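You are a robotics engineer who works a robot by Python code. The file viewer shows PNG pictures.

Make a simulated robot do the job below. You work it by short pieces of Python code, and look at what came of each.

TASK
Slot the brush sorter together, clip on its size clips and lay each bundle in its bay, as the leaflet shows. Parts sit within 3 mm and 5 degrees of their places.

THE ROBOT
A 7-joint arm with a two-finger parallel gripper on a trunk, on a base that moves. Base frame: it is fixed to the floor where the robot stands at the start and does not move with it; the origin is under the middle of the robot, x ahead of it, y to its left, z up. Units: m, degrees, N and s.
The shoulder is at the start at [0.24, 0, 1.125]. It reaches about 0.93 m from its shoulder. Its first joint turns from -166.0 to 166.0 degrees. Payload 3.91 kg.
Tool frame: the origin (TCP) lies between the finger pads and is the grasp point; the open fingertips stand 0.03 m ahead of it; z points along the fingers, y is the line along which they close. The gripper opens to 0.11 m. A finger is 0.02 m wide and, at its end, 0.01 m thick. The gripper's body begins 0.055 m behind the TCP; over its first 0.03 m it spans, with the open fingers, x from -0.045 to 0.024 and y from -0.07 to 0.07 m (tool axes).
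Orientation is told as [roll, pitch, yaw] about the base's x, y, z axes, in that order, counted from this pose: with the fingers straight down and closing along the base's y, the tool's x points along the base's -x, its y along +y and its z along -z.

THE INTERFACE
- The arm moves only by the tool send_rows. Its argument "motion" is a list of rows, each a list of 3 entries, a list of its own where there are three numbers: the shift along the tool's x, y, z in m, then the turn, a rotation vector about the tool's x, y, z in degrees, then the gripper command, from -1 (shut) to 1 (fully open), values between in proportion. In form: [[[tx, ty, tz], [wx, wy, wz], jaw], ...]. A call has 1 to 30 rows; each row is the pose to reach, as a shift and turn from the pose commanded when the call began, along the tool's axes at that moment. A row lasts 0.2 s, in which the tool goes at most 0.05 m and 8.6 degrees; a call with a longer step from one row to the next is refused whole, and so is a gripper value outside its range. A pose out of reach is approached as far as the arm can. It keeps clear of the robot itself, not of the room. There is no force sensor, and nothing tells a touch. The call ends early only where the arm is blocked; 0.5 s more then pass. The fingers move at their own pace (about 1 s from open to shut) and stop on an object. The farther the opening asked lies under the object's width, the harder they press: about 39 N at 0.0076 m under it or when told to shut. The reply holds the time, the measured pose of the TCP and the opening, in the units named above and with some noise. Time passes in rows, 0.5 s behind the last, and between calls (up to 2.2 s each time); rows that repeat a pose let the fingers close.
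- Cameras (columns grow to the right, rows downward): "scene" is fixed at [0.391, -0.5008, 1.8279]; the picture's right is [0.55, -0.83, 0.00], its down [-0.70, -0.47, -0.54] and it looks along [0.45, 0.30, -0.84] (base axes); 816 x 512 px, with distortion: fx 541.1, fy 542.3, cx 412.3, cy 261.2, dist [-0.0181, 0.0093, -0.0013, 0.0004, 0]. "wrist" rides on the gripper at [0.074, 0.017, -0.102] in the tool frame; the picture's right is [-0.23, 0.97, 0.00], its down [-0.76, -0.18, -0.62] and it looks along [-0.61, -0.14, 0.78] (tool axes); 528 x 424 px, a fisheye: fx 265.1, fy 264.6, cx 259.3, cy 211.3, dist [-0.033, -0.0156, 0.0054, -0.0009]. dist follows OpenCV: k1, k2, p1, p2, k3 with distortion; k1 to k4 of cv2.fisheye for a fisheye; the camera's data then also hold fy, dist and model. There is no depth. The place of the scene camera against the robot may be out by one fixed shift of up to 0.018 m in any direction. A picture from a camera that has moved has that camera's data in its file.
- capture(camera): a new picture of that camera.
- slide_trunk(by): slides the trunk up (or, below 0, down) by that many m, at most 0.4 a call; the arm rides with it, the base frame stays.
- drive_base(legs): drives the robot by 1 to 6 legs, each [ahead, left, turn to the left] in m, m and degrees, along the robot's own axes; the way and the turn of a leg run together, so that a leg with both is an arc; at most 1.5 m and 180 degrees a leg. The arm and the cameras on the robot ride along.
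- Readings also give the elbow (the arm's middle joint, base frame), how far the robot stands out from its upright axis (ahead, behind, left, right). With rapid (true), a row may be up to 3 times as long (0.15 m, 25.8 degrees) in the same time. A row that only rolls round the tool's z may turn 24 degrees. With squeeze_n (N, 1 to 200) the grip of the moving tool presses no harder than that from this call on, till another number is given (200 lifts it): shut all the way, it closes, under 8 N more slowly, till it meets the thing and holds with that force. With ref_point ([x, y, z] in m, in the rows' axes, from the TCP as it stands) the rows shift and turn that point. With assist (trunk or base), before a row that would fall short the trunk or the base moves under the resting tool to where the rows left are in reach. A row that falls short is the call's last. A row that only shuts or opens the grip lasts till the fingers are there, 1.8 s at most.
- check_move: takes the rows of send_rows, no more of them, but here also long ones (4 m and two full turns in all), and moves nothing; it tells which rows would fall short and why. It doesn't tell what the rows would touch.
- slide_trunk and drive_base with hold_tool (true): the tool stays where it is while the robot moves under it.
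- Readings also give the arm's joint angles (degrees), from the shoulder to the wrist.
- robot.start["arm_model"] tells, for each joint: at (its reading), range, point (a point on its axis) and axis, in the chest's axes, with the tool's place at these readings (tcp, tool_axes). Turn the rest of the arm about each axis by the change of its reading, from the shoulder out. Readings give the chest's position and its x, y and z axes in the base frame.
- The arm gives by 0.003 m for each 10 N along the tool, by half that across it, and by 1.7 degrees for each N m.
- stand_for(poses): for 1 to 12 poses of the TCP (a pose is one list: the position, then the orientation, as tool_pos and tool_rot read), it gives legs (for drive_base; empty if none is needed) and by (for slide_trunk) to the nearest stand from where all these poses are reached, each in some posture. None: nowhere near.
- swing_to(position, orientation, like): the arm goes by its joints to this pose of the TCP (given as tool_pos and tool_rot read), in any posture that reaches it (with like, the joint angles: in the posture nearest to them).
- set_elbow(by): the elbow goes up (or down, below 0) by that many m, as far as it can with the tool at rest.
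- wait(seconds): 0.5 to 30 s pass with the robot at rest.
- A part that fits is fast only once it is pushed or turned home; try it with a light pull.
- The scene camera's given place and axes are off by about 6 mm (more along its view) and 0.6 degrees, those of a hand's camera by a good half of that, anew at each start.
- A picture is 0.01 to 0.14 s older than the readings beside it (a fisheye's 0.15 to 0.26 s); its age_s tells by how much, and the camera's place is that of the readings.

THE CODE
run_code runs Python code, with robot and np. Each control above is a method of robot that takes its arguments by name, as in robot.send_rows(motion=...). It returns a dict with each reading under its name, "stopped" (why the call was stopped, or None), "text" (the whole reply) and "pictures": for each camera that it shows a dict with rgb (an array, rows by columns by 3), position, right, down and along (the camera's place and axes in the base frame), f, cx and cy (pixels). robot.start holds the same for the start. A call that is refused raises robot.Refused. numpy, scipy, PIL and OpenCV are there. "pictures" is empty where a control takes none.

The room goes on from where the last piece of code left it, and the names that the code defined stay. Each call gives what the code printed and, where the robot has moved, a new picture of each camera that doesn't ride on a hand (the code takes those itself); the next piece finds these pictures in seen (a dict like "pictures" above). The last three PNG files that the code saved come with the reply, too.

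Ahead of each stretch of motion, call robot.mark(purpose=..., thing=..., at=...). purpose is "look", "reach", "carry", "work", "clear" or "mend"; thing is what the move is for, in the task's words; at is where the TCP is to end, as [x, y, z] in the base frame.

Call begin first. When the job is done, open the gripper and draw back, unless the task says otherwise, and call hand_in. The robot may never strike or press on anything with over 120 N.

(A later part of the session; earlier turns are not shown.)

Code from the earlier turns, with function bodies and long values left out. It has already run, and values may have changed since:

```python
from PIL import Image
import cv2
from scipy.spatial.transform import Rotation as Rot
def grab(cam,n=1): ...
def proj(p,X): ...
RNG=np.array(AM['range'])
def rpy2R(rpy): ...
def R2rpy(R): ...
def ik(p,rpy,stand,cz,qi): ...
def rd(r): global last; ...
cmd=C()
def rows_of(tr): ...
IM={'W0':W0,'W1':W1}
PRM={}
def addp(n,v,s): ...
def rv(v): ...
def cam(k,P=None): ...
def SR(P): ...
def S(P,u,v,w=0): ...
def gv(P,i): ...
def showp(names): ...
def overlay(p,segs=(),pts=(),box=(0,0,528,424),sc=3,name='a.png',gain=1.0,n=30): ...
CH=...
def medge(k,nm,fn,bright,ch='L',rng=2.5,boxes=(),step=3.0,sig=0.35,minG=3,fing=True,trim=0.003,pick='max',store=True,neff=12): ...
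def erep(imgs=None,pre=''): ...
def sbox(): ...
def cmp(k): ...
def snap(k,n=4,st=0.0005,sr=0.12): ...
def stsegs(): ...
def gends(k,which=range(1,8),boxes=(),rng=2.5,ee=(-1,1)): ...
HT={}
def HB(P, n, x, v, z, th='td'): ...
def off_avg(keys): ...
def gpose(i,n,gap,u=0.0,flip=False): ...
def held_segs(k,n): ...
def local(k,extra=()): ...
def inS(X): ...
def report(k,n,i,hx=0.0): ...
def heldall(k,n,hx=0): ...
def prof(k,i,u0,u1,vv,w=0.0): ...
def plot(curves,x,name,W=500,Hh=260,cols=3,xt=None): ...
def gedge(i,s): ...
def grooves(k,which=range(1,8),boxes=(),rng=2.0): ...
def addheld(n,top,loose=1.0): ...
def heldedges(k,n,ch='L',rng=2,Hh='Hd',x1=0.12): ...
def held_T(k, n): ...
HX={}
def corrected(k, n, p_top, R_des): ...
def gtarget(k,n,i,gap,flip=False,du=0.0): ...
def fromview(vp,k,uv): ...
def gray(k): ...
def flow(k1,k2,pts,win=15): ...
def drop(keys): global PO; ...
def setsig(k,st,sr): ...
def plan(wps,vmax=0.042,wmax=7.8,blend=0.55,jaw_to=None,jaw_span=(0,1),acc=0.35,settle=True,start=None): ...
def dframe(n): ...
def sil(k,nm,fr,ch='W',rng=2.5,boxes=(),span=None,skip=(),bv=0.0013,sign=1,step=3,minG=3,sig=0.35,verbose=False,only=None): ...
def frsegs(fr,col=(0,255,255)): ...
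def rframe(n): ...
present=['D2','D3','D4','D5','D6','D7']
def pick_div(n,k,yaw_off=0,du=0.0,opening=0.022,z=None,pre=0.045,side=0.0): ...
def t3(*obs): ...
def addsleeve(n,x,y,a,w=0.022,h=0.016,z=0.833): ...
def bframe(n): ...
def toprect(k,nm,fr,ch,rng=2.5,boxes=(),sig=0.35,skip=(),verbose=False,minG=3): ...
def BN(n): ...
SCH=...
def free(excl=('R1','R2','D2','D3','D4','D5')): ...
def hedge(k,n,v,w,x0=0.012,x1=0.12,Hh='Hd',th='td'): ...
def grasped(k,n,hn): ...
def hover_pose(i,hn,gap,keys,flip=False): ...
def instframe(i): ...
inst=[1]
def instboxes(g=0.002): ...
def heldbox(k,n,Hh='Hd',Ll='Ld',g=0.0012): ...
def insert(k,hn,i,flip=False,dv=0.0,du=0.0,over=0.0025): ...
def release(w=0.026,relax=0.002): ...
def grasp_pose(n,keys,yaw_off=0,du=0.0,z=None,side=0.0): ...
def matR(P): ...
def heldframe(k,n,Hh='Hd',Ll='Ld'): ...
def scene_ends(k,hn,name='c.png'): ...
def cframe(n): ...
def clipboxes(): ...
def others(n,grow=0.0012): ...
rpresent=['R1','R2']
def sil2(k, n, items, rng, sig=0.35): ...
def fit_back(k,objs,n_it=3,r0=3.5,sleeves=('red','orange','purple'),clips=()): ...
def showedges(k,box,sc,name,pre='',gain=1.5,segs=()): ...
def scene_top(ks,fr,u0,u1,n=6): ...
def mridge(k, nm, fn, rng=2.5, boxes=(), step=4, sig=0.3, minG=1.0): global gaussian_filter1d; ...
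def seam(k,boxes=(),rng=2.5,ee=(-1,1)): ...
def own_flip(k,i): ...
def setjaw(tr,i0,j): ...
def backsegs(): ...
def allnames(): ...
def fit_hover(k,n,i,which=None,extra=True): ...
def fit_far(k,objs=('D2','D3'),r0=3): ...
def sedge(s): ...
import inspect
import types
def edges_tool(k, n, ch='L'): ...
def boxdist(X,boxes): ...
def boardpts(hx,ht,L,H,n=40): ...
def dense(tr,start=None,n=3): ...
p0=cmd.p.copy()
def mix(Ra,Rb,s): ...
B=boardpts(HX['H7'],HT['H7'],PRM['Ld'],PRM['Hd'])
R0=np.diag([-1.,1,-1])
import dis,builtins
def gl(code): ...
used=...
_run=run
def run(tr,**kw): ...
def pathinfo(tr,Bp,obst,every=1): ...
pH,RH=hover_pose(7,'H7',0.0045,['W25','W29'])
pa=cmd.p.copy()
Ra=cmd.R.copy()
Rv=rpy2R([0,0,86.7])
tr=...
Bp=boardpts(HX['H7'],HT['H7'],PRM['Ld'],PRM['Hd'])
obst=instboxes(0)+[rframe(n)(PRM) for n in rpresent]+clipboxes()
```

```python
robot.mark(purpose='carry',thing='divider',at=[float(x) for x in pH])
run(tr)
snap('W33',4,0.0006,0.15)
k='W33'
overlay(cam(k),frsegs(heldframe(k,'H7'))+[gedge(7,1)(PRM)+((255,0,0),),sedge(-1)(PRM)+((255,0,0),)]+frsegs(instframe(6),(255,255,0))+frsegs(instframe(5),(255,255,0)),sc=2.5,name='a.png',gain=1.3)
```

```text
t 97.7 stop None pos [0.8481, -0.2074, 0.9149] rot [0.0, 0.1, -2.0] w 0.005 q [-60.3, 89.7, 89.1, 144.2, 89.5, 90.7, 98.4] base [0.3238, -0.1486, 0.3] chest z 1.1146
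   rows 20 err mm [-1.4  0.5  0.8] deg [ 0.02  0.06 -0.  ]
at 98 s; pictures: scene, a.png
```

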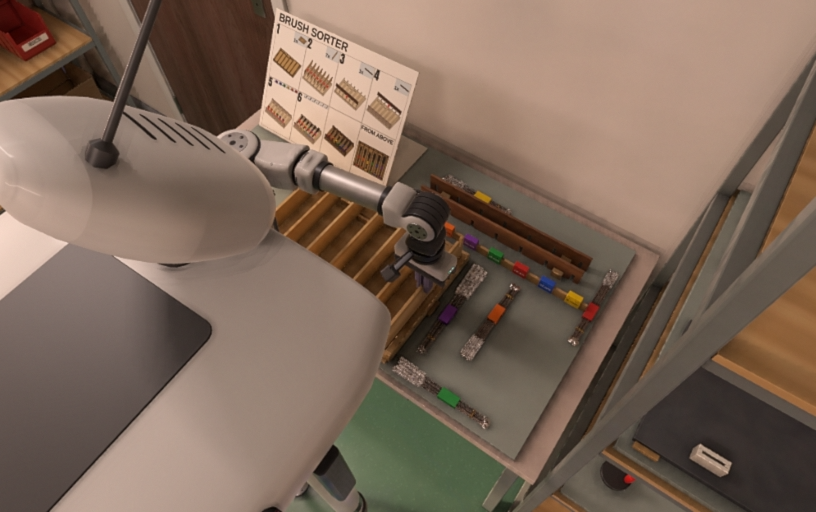

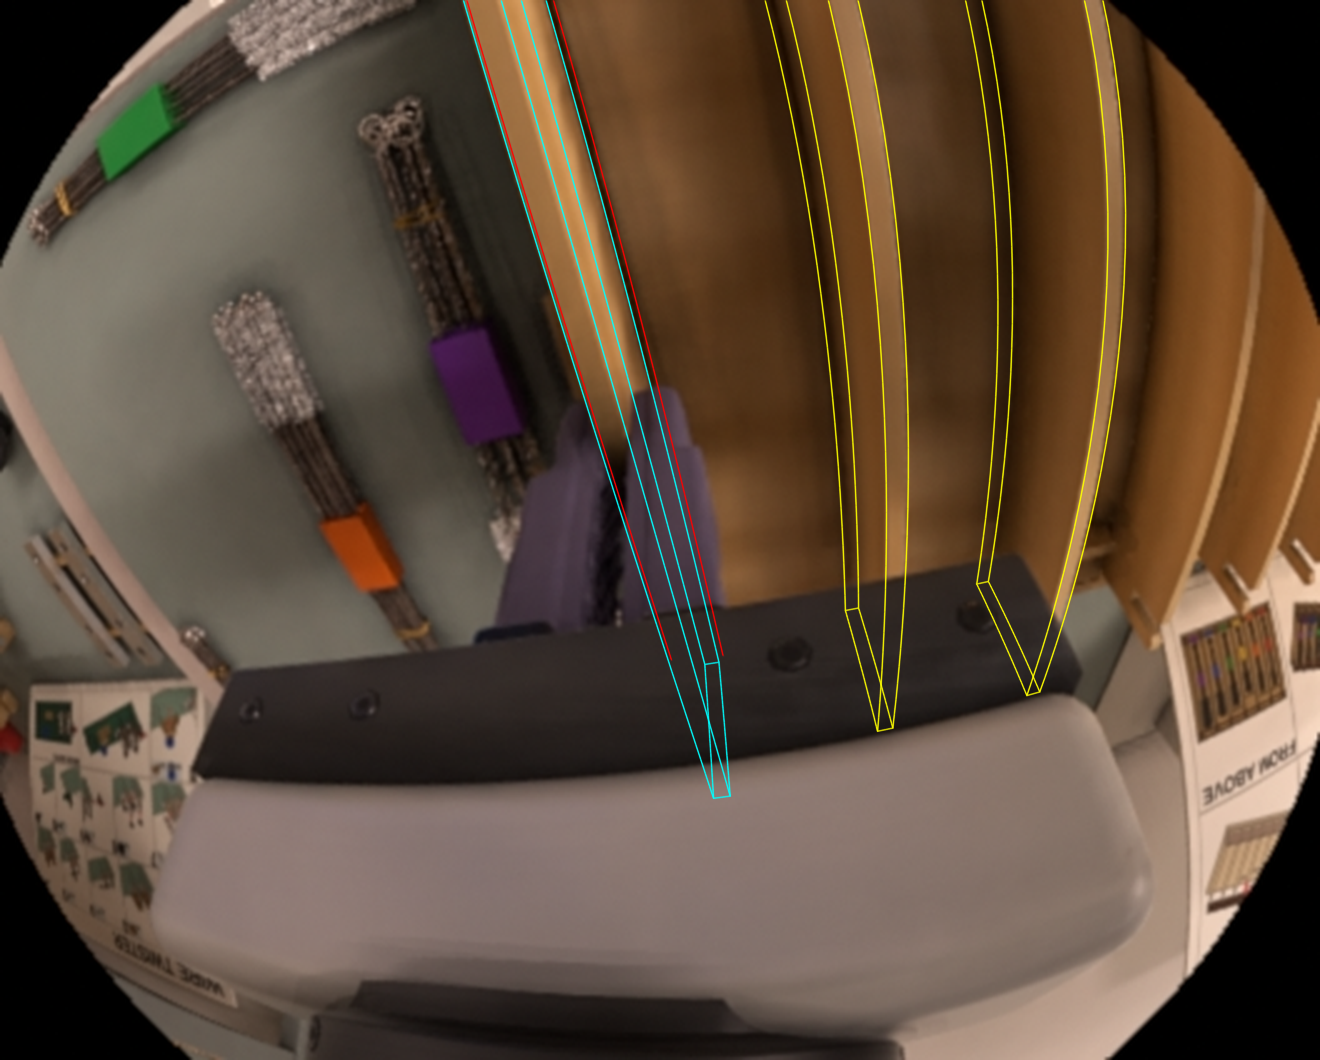

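```python
k='W33'; n='H7'
def dtop(i,v): return lambda P:(S(P,-0.11,gv(P,i)+v*(P['td']/2),P['Hd']-0.0133-0.0010),S(P,0.11,gv(P,i)+v*(P['td']/2),P['Hd']-0.0133-0.0010))
for it in range(3):
    r0=[3,2,1.5][it]
    for s_ in('purple','orange','green'): toprect(k,s_,bframe(s_),SCH[s_],r0,sig=0.5,boxes=sbox())
    r_=heldedges(k,n)
    r2=medge(k,'own',gedge(7,1),SR(PRM)@[0,1,0],'L',r0,[heldbox(k,n,g=0.0002)],sig=0.4,trim=0.006)
    r3=[medge(k,'dt%d%+d'%(i,v),dtop(i,v),SR(PRM)@[0,-v,0],'L',r0,sig=1.2) for i in(5,6) for v in(-1,1)]
    local(k,[n+'_hy',n+'_h_a',n+'_h_l'])
print(r_,r2,r3); cmp(k); erep([k]); showp([n+'_hy',n+'_h_a',n+'_h_l']); report(k,n,7,HX[n])
showedges(k,(120,0,380,230),5,'a.png',gain=1.5)
scene_ends(k,n,'c.png')
```

```text
((58, -0.03, 0.11), (42, 0.0, 0.06)) (49, -0.41, 0.57) [(70, 0.07, 0.06), (68, 0.14, 0.1), (75, 0.74, 0.17), (74, -0.23, 0.18)]
W33 fit [ 0.849  -0.207   0.9142] [-0.13 -0.07 -2.03] | read [-0.9 -0.4  0.7] [0.13 0.16 0.03] | cmd [ 0.5 -0.9 -0. ] [0.12 0.1  0.03]
W33/purple:tu-1 n25 -0.17±0.56 | W33/purple:tu+1 n26 0.02±0.39 | W33/purple:tv-1 n12 -0.40±0.17 | W33/purple:tv+1 n12 0.28±0.17 | W33/orange:tu-1 n19 0.12±0.15 | W33/orange:tu+1 n19 0.12±0.19 | W33/orange:tv-1 n8 0.00±0.08 | W33/orange:tv+1 n8 -0.22±0.11 | W33/green:tu-1 n19 0.14±0.19 | W33/green:tu+1 n10 -0.17±0.09 | W33/green:tv-1 n8 0.24±0.07 | W33/green:tv+1 n10 -0.01±0.16 | W33/Htb n58 -0.03±0.10 | W33/Hbf n42 -0.00±0.06 | W33/own n49 0.40±0.54 | W33/dt5-1 n70 -0.08±0.06 | W33/dt5+1 n68 0.14±0.11 | W33/dt6-1 n75 -0.74±0.16 | W33/dt6+1 n74 -0.23±0.18 | 
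H7_hy=-0.05(0.09)  H7_h_a=-0.10(0.08)  H7_h_l=0.11(0.08)  
bottom end [140.08  -0.17   4.68]
bottom end [-140.4    -0.17    4.04]
top mid [-0.31 -0.12 69.65]
far end, mm beyond the model: [('held', (5, np.float64(2.27), np.float64(0.66))), ('g5', (2, np.float64(-1.59), np.float64(0.35))), ('g6', None)]
at 98 s; pictures: a.png, c.png
```

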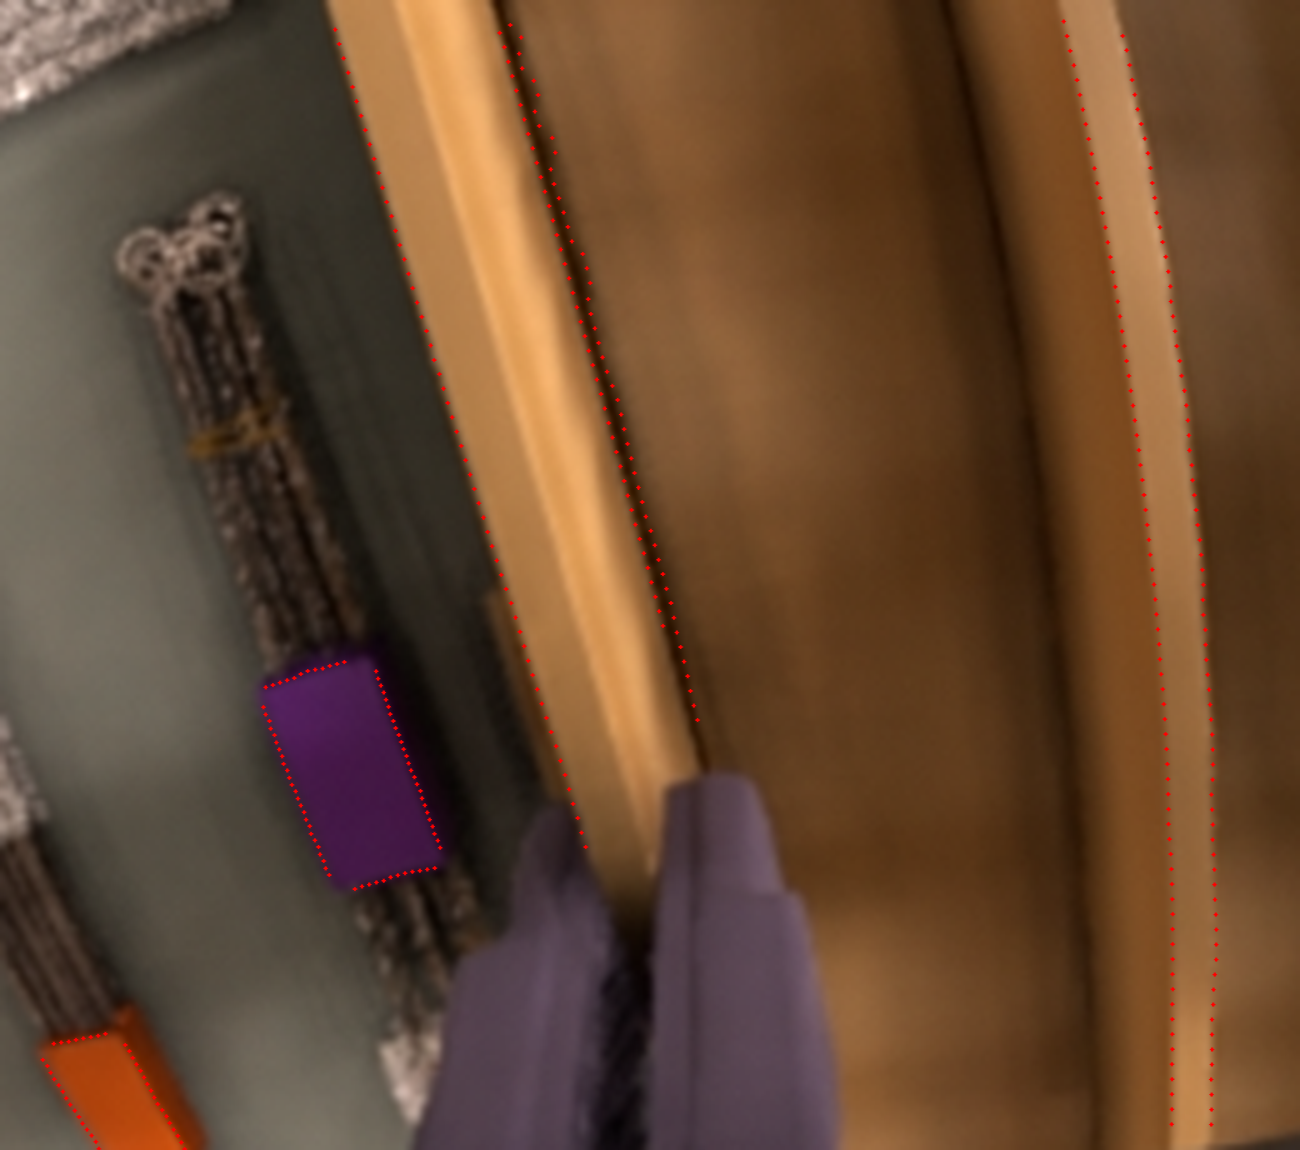

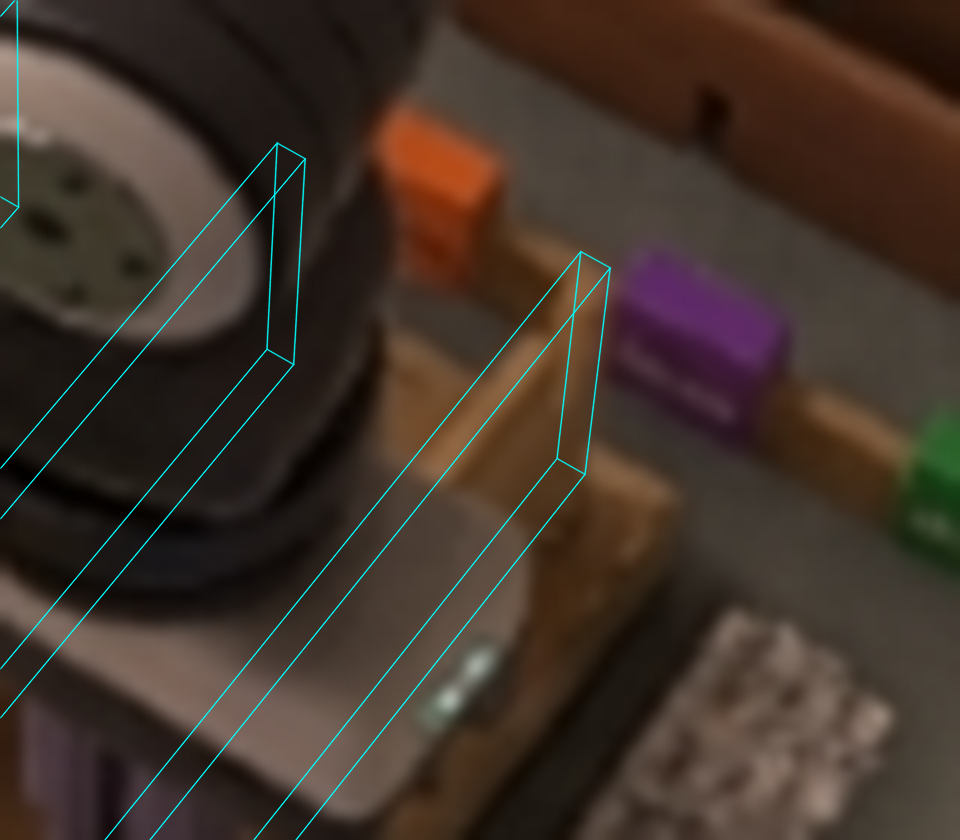

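```python
def ends_in(ks,fr,ch='W'):
    c=cam(ks); c_,R_,h_=fr(PRM); out=[]
    if R_[1,0]<0 and abs(R_[1,0])>0.7 or (abs(R_[0,0])>0.7 and R_[0,0]<0): R_=R_@np.diag([-1,-1,1])
    vs=np.sign((c['position']-c_)@R_[:,1])
    for e in(-1,1):
        vis=e*((c['position']-c_)@R_[:,0])>h_[0]
        v=(-vs if vis else vs)*(h_[1]-0.0013)
        fn=lambda P:(c_+R_@[e*h_[0],v,-0.8*h_[2]],c_+R_@[e*h_[0],v,0.8*h_[2]])
        r_=medge(ks,'x',fn,-e*R_[:,0],ch,1.5,step=1.0,store=False,minG=1.5)
        a=proj(c,[c_+R_@[e*h_[0],0,0],c_+R_@[e*h_[0]+e*0.001,0,0],c_+R_@[e*h_[0],0,0.001]]); tg=a[2]-a[0]; tg/=np.linalg.norm(tg); d=a[1]-a[0]; s_=abs(tg[0]*d[1]-tg[1]*d[0])
        out.append(None if r_ is None else (r_[0],round(float(-e*r_[1]/s_),2),round(float(r_[2]/s_),2)))
    return out
print(CH['W'])
for ch in('W',[0.3,0.4,-0.9]):
    print(ends_in('S_30',dframe('D3'),ch),ends_in('S_i6',dframe('D3'),ch),ends_in('S_32',heldframe('W32','H7'),ch))
```

```text
[ 1.  0. -1.]
[(14, 0.06, 0.25), (14, -0.02, 0.17)] [(14, 0.02, 0.23), (14, 0.0, 0.3)] [(8, -0.23, 0.46), (7, 0.14, 0.98)]
[(14, -1.12, 1.09), (14, -0.4, 0.3)] [(14, -0.72, 0.67), (14, -0.5, 0.32)] [(8, -0.19, 0.48), (8, 0.03, 0.39)]
at 98 s; pictures: none, as the robot has not moved
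```

```python
d=insert('W33','H7',7,over=0.0035)
ks='S_i7'; IM[ks]=grab('scene',4)
snap('W34',4,0.0006,0.15)
print(scene_top(ks,instframe(7),-0.12,-0.03,3),scene_top(ks,instframe(6),-0.12,-0.03,3))
overlay(cam(ks),frsegs(instframe(7))+frsegs(instframe(6)),box=(340,210,490,380),sc=6,name='a.png')
```

```text
correction mm [ 0.32  0.11 -4.36] deg [ 0.05  0.13 -0.  ]
t 99.3 stop None pos [0.8491, -0.207, 0.8956] rot [0.0, -0.8, -1.9] w 0.005 q [-60.4, 88.7, 92.7, 144.4, 93.6, 89.3, 98.2] base [0.3238, -0.1486, 0.3] chest z 1.1153
   rows 7 err mm [-0.8  0.8  2.6] deg [-0.03 -0.97  0.1 ]
depth mm 14.9
[array([-0.48, -0.39, -0.41]), array([-0.5 , -0.52, -0.41])] [array([  nan, -0.38, -0.43]), array([  nan, -0.41, -0.23])]
at 99 s; pictures: scene, a.png
```

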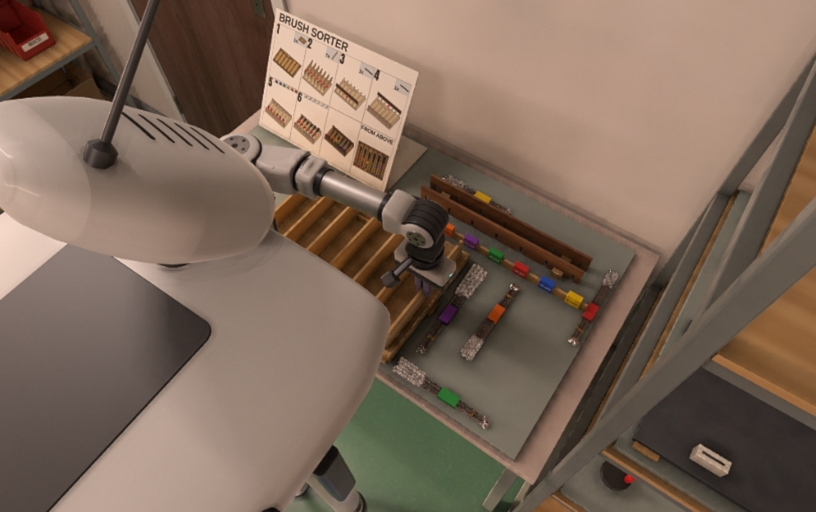

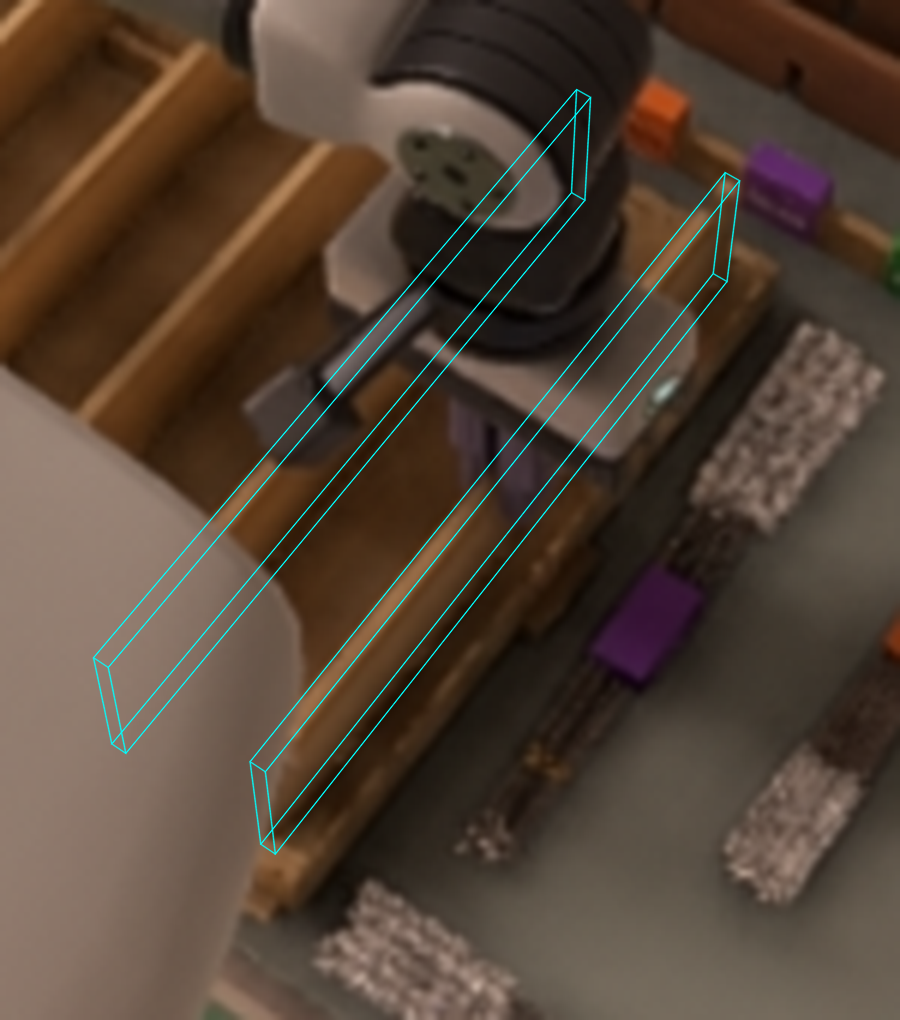

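```python
print('g7 far',scene_top('S_i7',instframe(7),0.085,0.115,2))
print('g7 near',scene_top('S_i7',instframe(7),-0.118,-0.02,5))
for i in (4,5,6): print(i,scene_top('S_32',instframe(i),-0.05,0.115,5))
k='W34'; 
for it in range(3):
    r0=[4,2,1.5][it]
    for s_ in('purple','orange','green'): toprect(k,s_,bframe(s_),SCH[s_],r0,sig=0.5,boxes=sbox()+[instframe(7)(PRM)])
    r3=[medge(k,'dt%d%+d'%(i,v),dtop(i,v),SR(PRM)@[0,-v,0],'L',r0,sig=1.2) for i in(5,6) for v in(-1,1)]
    local(k)
cmp(k); report(k,'H7',7,HX['H7']); print(edges_tool('W33','H7','W'),edges_tool('W34','H7','W'))
```

```text
g7 far [array([-0.91, -1.  ]), array([-0.37, -0.43])]
g7 near [array([-0.56, -0.35, -0.39, -0.39, -0.46]), array([-0.52, -0.54, -0.5 , -0.46, -0.13])]
4 [array([-1.22, -0.37,   nan,   nan,   nan]), array([  nan,   nan,   nan, -2.25, -0.37])]
5 [array([-0.63, -0.73, -0.85, -0.75, -0.8 ]), array([-0.7 , -0.7 , -0.68, -0.68, -0.63])]
6 [array([-0.54, -0.63, -0.65, -0.74, -0.84]), array([-0.59, -0.5 , -0.5 , -0.47, -0.47])]
W34 fit [ 0.8495 -0.2069  0.896 ] [-0.07 -0.78 -1.92] | read [-0.4 -0.1 -0.4] [ 0.07 -0.02  0.03] | cmd [ 0.4 -0.8 -3. ] [ 0.13  0.94 -0.08]
bottom end [141.33   0.25 -11.73]
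bottom end [-139.12   -0.27  -15.85]
top mid [ 0.14 -0.03 51.49]
[('tb', [0.19, -0.03, -0.14]), ('bf', [0.45, 0.44, 0.36])] [('tb', [0.25, 0.18, 0.06]), ('bf', [1.77, 1.95, 1.92])]
at 99 s; pictures: none, as the robot has not moved
```

```python
inst.append(7)
tg={'R2':([1.124,-0.222,0.868],[0,0,88]),'front':(S(PRM,-0.128,0.032,0.053),[0,0,88]),'frontup':(S(PRM,-0.128,0.032,0.13),[0,0,88]),'front-':(S(PRM,-0.128,-0.032,0.053),[0,0,88]),'back':(S(PRM,0.128,0.032,0.053),[0,0,88]),
 'clipY':([1.023,-0.471,0.862],[0,0,88]),'pl1':(S(PRM,-0.128,0.16,0.07),[0,0,88]),'pl5':(S(PRM,-0.128,-0.096,0.07),[0,0,88]),'pl6':(S(PRM,-0.128,-0.16,0.07),[0,0,88]),
 'yellow':([1.167,-0.17,0.85],[0,0,88]),'red':([1.0245,-0.513,0.85],[0,0,-2]),'green':([0.70,-0.359,0.85],[0,0,88]),'blue':([0.837,0.3275,0.86],[0,0,88])}
print(RNG)
for st in [(0.22,-0.149,0.3),(0.205,-0.149,0.3),(0.19,-0.149,0.3),(0.205,-0.12,0.3)]:
    print(st)
    for n,(p,r_) in tg.items():
        q,e,el=ik(p,r_,st,1.115,np.array([-40,90,90,110,90,90,30.]))
        print('  ',n,q.round(0),round(e,1),el.round(2))
```

```text
[[-164.  164.]
 [ -66.  124.]
 [-147.  147.]
 [   2.  147.]
 [-164.  164.]
 [-115.  115.]
 [-172.  172.]]
(0.22, -0.149, 0.3)
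   R2 [-21.  87.  92.  56.  92.  87.  58.] 0.0 [ 0.81 -0.05  1.09]
   front [-101.   91.   93.  139.   92.   87.   54.] 0.0 [0.42 0.21 1.12]
   frontup [-100.   87.   77.  138.   82.  101.   54.] 0.0 [0.43 0.21 1.1 ]
   front- [-93.  91.  93. 144.  92.  88.  41.] 0.0 [0.47 0.21 1.12]
   back [-63.  89.  91.  93.  91.  89.  63.] 0.0 [0.65 0.16 1.11]
   clipY [-1. 86. 92. 63. 93. 87. 31.] 0.0 [ 0.82 -0.17  1.09]
   pl1 [-109.   90.   90.  123.   90.   90.   78.] 0.0 [0.38 0.2  1.11]
   pl5 [-80. 116.  98. 147.  81.  64.  30.] 3.7 [0.55 0.17 1.27]
   pl6 [-66. 120.  99. 147.  79.  60.  17.] 7.2 [0.62 0.12 1.29]
   yellow [-15.  85.  91.  34.  91.  85.  73.] 0.0 [ 0.82 -0.09  1.09]
   red [  6.  86.  93.  54.  92.  85. 122.] 0.0 [ 0.81 -0.22  1.09]
   green [-28.  81.  98. 138. 102.  91. -18.] 0.0 [ 0.79 -0.01  1.06]
   blue [-90.  89.  96.  77.  90.  84. 105.] 0.0 [0.5  0.21 1.1 ]
(0.205, -0.149, 0.3)
   R2 [-18.  87.  91.  49.  91.  87.  61.] 0.0 [ 0.8  -0.07  1.09]
   front [-99.  91.  93. 137.  92.  87.  54.] 0.0 [0.42 0.21 1.12]
   frontup [-97.  87.  77. 136.  83. 101.  53.] 0.0 [0.43 0.21 1.11]
   front- [-91.  91.  93. 142.  92.  88.  41.] 0.0 [0.47 0.21 1.12]
   back [-61.  89.  91.  89.  91.  89.  64.] 0.0 [0.65 0.15 1.11]
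   clipY [ 0. 86. 92. 58. 92. 87. 34.] 0.0 [ 0.8  -0.18  1.09]
   pl1 [-106.   90.   90.  121.   90.   90.   77.] 0.0 [0.38 0.21 1.11]
   pl5 [-81.  90.  89. 145.  90.  90.  28.] 0.0 [0.54 0.2  1.12]
   pl6 [-68.  90.  89. 146.  90.  90.  14.] 0.0 [0.61 0.17 1.12]
   yellow [-4. 86. 95. 11. 86. 85. 85.] 0.8 [ 0.81 -0.16  1.09]
   red [  9.  86.  92.  48.  92.  85. 126.] 0.0 [ 0.8  -0.23  1.09]
   green [-29.  82.  98. 136. 101.  91. -15.] 0.0 [ 0.77 -0.    1.06]
   blue [-87.  88.  95.  74.  90.  84. 105.] 0.0 [0.5  0.21 1.1 ]
(0.19, -0.149, 0.3)
   R2 [-14.  87.  91.  41.  91.  87.  65.] 0.0 [ 0.79 -0.09  1.09]
   front [-96.  91.  93. 135.  92.  88.  54.] 0.0 [0.42 0.21 1.12]
   frontup [-95.  88.  78. 134.  83. 100.  53.] 0.0 [0.43 0.21 1.11]
   front- [-89.  90.  93. 140.  92.  88.  42.] 0.0 [0.47 0.21 1.12]
   back [-58.  89.  91.  85.  91.  89.  65.] 0.0 [0.65 0.14 1.11]
   clipY [ 3. 86. 92. 53. 92. 86. 37.] 0.0 [ 0.79 -0.2   1.09]
   pl1 [-104.   90.   90.  119.   90.   90.   77.] 0.0 [0.38 0.21 1.11]
   pl5 [-79.  90.  89. 143.  90.  90.  29.] 0.0 [0.53 0.2  1.12]
   pl6 [-67.  90.  90. 143.  90.  90.  16.] 0.0 [0.6  0.17 1.12]
   yellow [-4. 86. 95. 11. 86. 83. 85.] 13.1 [ 0.79 -0.16  1.09]
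   red [ 12.  85.  92.  40.  92.  85. 130.] 0.0 [ 0.78 -0.25  1.09]
   green [-29.  82.  97. 134. 101.  90. -13.] 0.0 [ 0.76 -0.    1.06]
   blue [-85.  88.  95.  71.  90.  84. 106.] 0.0 [0.5  0.21 1.1 ]
(0.205, -0.12, 0.3)
   R2 [-15.  87.  91.  47.  91.  87.  60.] 0.0 [ 0.8  -0.06  1.09]
   front [-95.  91.  93. 139.  92.  88.  48.] 0.0 [0.44 0.24 1.12]
   frontup [-94.  88.  77. 138.  82. 100.  48.] 0.0 [0.45 0.24 1.11]
   front- [-86.  90.  93. 144.  92.  88.  35.] 0.0 [0.5  0.24 1.12]
   back [-59.  89.  91.  91.  91.  89.  60.] 0.0 [0.66 0.17 1.11]
   clipY [ 6. 86. 92. 52. 92. 86. 35.] 0.0 [ 0.8  -0.19  1.09]
   pl1 [-105.   90.   90.  125.   90.   90.   72.] 0.0 [0.38 0.24 1.11]
   pl5 [-75.  90.  89. 146.  90.  90.  22.] 0.0 [0.57 0.22 1.12]
   pl6 [-62.  90.  90. 145.  90.  90.   9.] 0.0 [0.65 0.18 1.12]
   yellow [-1. 86. 95. 11. 86. 85. 82.] 2.0 [ 0.81 -0.14  1.09]
   red [ 15.  85.  92.  38.  91.  85. 128.] 0.0 [ 0.78 -0.25  1.09]
   green [-23.  82.  97. 132. 101.  91. -17.] 0.0 [ 0.78 -0.01  1.06]
   blue [-89.  88.  95.  80.  91.  85. 100.] 0.0 [0.49 0.24 1.1 ]
at 99 s; pictures: none, as the robot has not moved
```

```python
def rect(c,O,ex,ey,xr,yr,res=0.0001,gain=1.3):
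    xs=np.arange(xr[0],xr[1],res); ys=np.arange(yr[1],yr[0],-res); X,Y=np.meshgrid(xs,ys)
    Pw=np.array(O)+X.reshape(-1,1)*np.array(ex)+Y.reshape(-1,1)*np.array(ey)
    uv=proj(c,Pw).astype(np.float32)
    im=cv2.remap(c['rgbf'].astype(np.float32),uv[:,0].reshape(X.shape),uv[:,1].reshape(X.shape),cv2.INTER_CUBIC)
    return np.clip(im*gain,0,255).astype(np.uint8)
def ticks(im,xr,yr,res,step=0.005,lab=2):
    im=im.copy()
    for i,x in enumerate(np.arange(np.ceil(xr[0]/step-1e-6)*step,xr[1],step)):
        c=int(round((x-xr[0])/res)); cv2.line(im,(c,0),(c,10),(0,255,255),1)
        if round(x/step)%lab==0: cv2.putText(im,'%g'%round(x*1000,1),(c-12,22),0,0.4,(0,255,255),1)
    for y in np.arange(np.ceil(yr[0]/step-1e-6)*step,yr[1],step):
        r=int(round((yr[1]-y)/res)); cv2.line(im,(0,r),(10,r),(0,255,255),1)
        if round(y/step)%lab==0: cv2.putText(im,'%g'%round(y*1000,1),(12,r+4),0,0.4,(0,255,255),1)
    return im
rows=[]
for k,n in(('W19','D5'),('W20','D5'),('W14','D6'),('W14','D7'),('W1','D1'),('W23','D4')):
    c_,R_,h_=dframe(n)(PRM); c=cam(k); o_=(c['position']-c_)@R_; print(k,n,o_.round(3))
    ims=[]
    for e in(-1,1):
        xr=(0.105,0.150); yr=(-0.015,0.015)
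        im=rect(c,c_+R_@[0,0,h_[2]],e*R_[:,0],R_[:,1],xr,yr,0.0001); ims.append(ticks(im,xr,yr,0.0001))
    rows.append(np.hstack(ims))
Image.fromarray(np.vstack(rows[:3])).save('a.png'); Image.fromarray(np.vstack(rows[3:])).save('b.png')
```

```text
W19 D5 [-0.165  0.022  0.239]
W20 D5 [-0.179  0.022  0.147]
W14 D6 [-0.112  0.021  0.284]
W14 D7 [-0.069  0.119  0.284]
W1 D1 [-0.05   0.295  0.355]
W23 D4 [-0.075  0.021  0.189]
at 99 s; pictures: a.png, b.png
```

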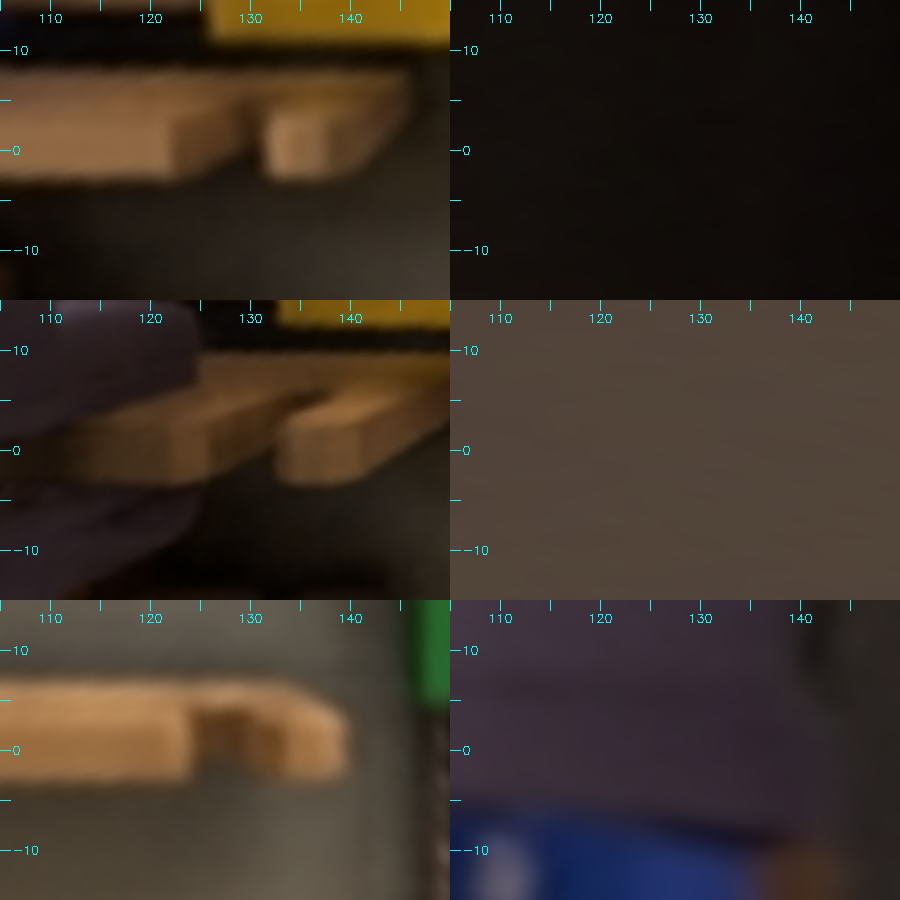

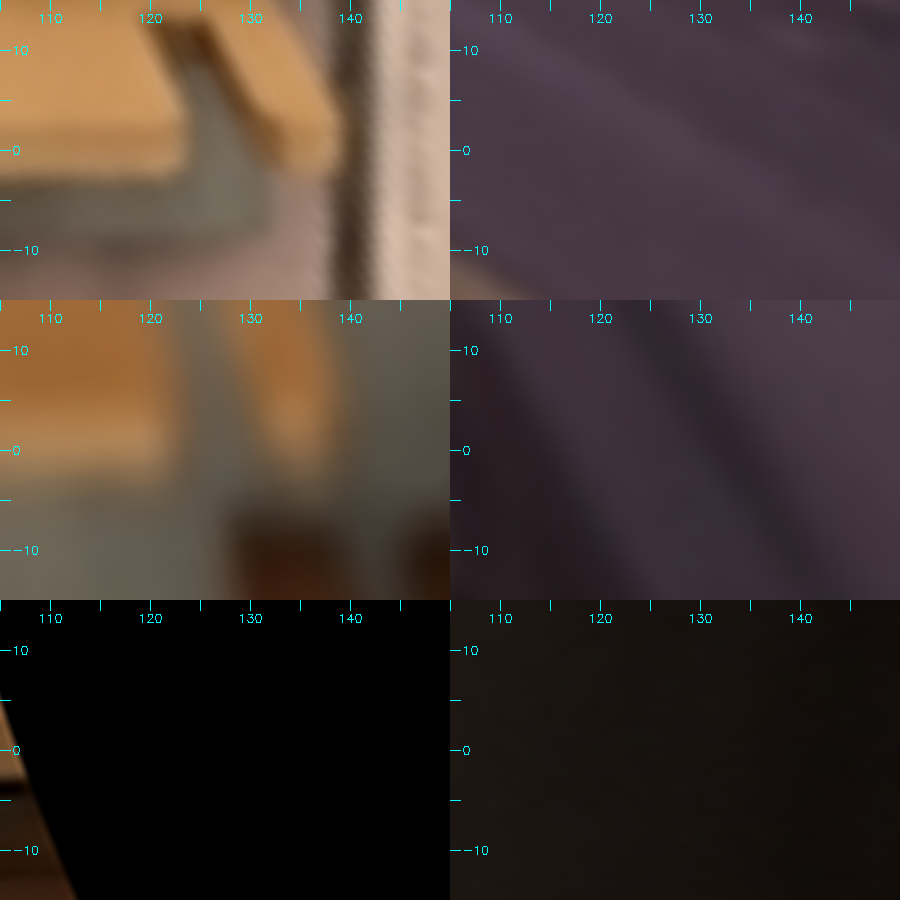

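```python
addp('nu',0.1282,0.0005)
def rail_grasp(n,keys,off=0.032,dz=0.0):
    c_,R_,h_=rframe(n)(PRM); g=c_+R_@[off,0,h_[2]+dz]; dp,dR=off_avg(keys)
    return g+dp,dR@rpy2R([0,0,np.degrees(PRM[n+'_a'])])
gp,gR=rail_grasp('R1',['W23','W24','W20'])
print(gp,R2rpy(gR))
rel=release(0.02,0.002)
pa=rel[-1][0]; Ra=cmd.R.copy()
tr=plan([(pa+[0,0,0.062],Ra),(pa+[0.05,0,0.068],mix(Ra,gR,0.25)),(gp+[-0.01,0,0.07],mix(Ra,gR,0.97)),(gp+[0,0,0.045],gR),(gp,gR,0.022)],start=rel[-1])
for p,R,j in tr: print(p.round(3),R2rpy(R).round(0))
run(rel)
robot.mark(purpose='reach',thing='front rail',at=[float(x) for x in gp])
run(tr)
snap('W35',4,0.0007,0.15)
overlay(cam('W35'),backsegs(),sc=2.5,name='a.png',gain=1.3)
```

```text
[ 1.085  -0.2215  0.867 ] [-0.1186 -0.1239 88.1607]
[ 0.85  -0.208  0.909] [ 0.  0. -2.]
[ 0.851 -0.208  0.935] [ 0.  0. -2.]
[ 0.859 -0.208  0.956] [0. 0. 2.]
[ 0.875 -0.208  0.96 ] [0. 0. 9.]
[ 0.891 -0.208  0.962] [ 0.  0. 17.]
[ 0.909 -0.209  0.961] [ 0.  0. 24.]
[ 0.929 -0.21   0.959] [ 0.  0. 31.]
[ 0.949 -0.212  0.956] [ 0.  0. 39.]
[ 0.969 -0.213  0.953] [ 0. -0. 46.]
[ 0.989 -0.215  0.95 ] [-0. -0. 54.]
[ 1.009 -0.216  0.947] [-0. -0. 61.]
[ 1.029 -0.218  0.944] [-0. -0. 68.]
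[ 1.049 -0.219  0.941] [-0. -0. 76.]
[ 1.068 -0.221  0.934] [-0. -0. 83.]
[ 1.082 -0.221  0.914] [-0. -0. 87.]
[ 1.085 -0.222  0.89 ] [-0. -0. 88.]
[ 1.085 -0.222  0.876] [-0. -0. 88.]
[ 1.085 -0.222  0.868] [-0. -0. 88.]
[ 1.085 -0.222  0.867] [-0. -0. 88.]
[ 1.085 -0.222  0.867] [-0. -0. 88.]
t 100.2 stop None pos [0.8495, -0.2065, 0.894] rot [0.0, -0.1, -1.9] w 0.02 q [-60.2, 88.7, 92.8, 144.1, 93.1, 89.4, 98.4] base [0.3238, -0.1486, 0.3] chest z 1.115
   rows 2 err mm [-0.4  1.3 -1. ] deg [-0.03 -0.27  0.1 ]
t 104.3 stop None pos [1.0847, -0.223, 0.8675] rot [-0.2, 0.1, 88.1] w 0.02 q [-40.8, 88.0, 96.0, 97.9, 92.9, 84.2, 34.7] base [0.3238, -0.1486, 0.3] chest z 1.1246
   rows 20 err mm [-0.3 -1.5  0.5] deg [-0.08  0.22 -0.06]
at 104 s; pictures: scene, a.png
```

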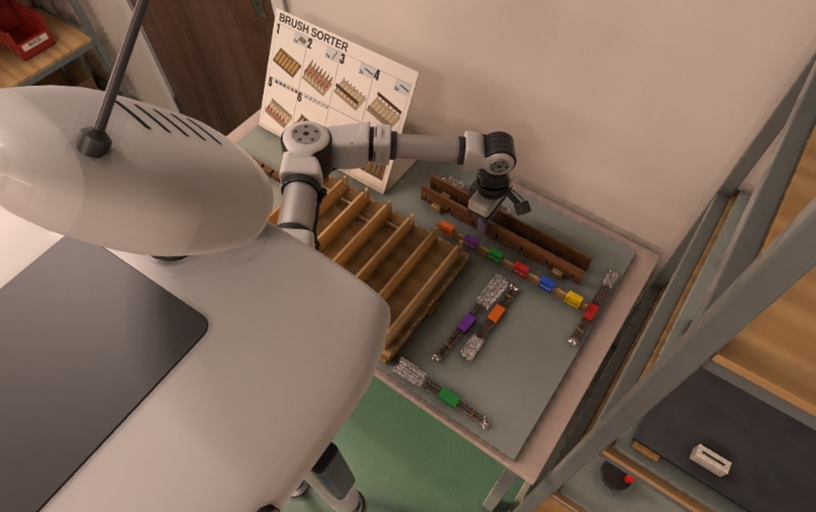

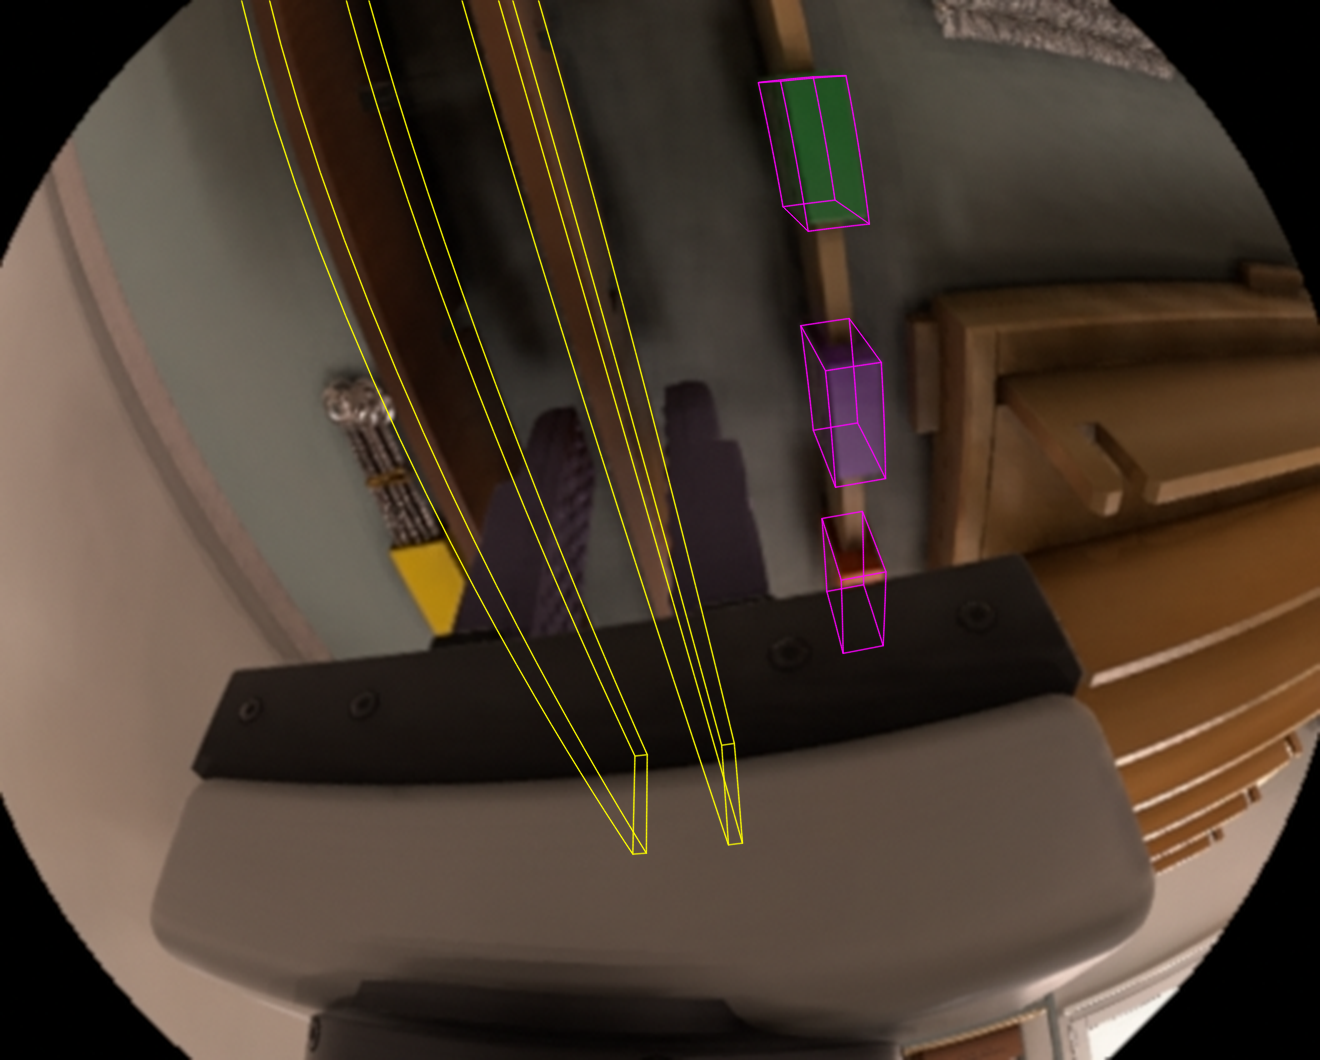

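```python
IM['S_35']=grab('scene',4)
ms=sum([frsegs(instframe(i)) for i in(4,5,6,7)],[])+sum([frsegs(bframe(n),(255,255,255)) for n in('purple','orange','green','red')],[])+frsegs(lambda P:sbox()[0],(255,0,0))
overlay(cam('S_i7'),ms,box=(320,170,640,440),sc=4,name='a.png',gain=1.2)
overlay(cam('S_35'),ms,box=(320,170,640,440),sc=4,name='b.png',gain=1.2)
overlay(cam('W35'),ms,box=(330,0,528,380),sc=3.2,name='c.png',gain=1.5)
```

```text
at 104 s; pictures: a.png, b.png, c.png
```

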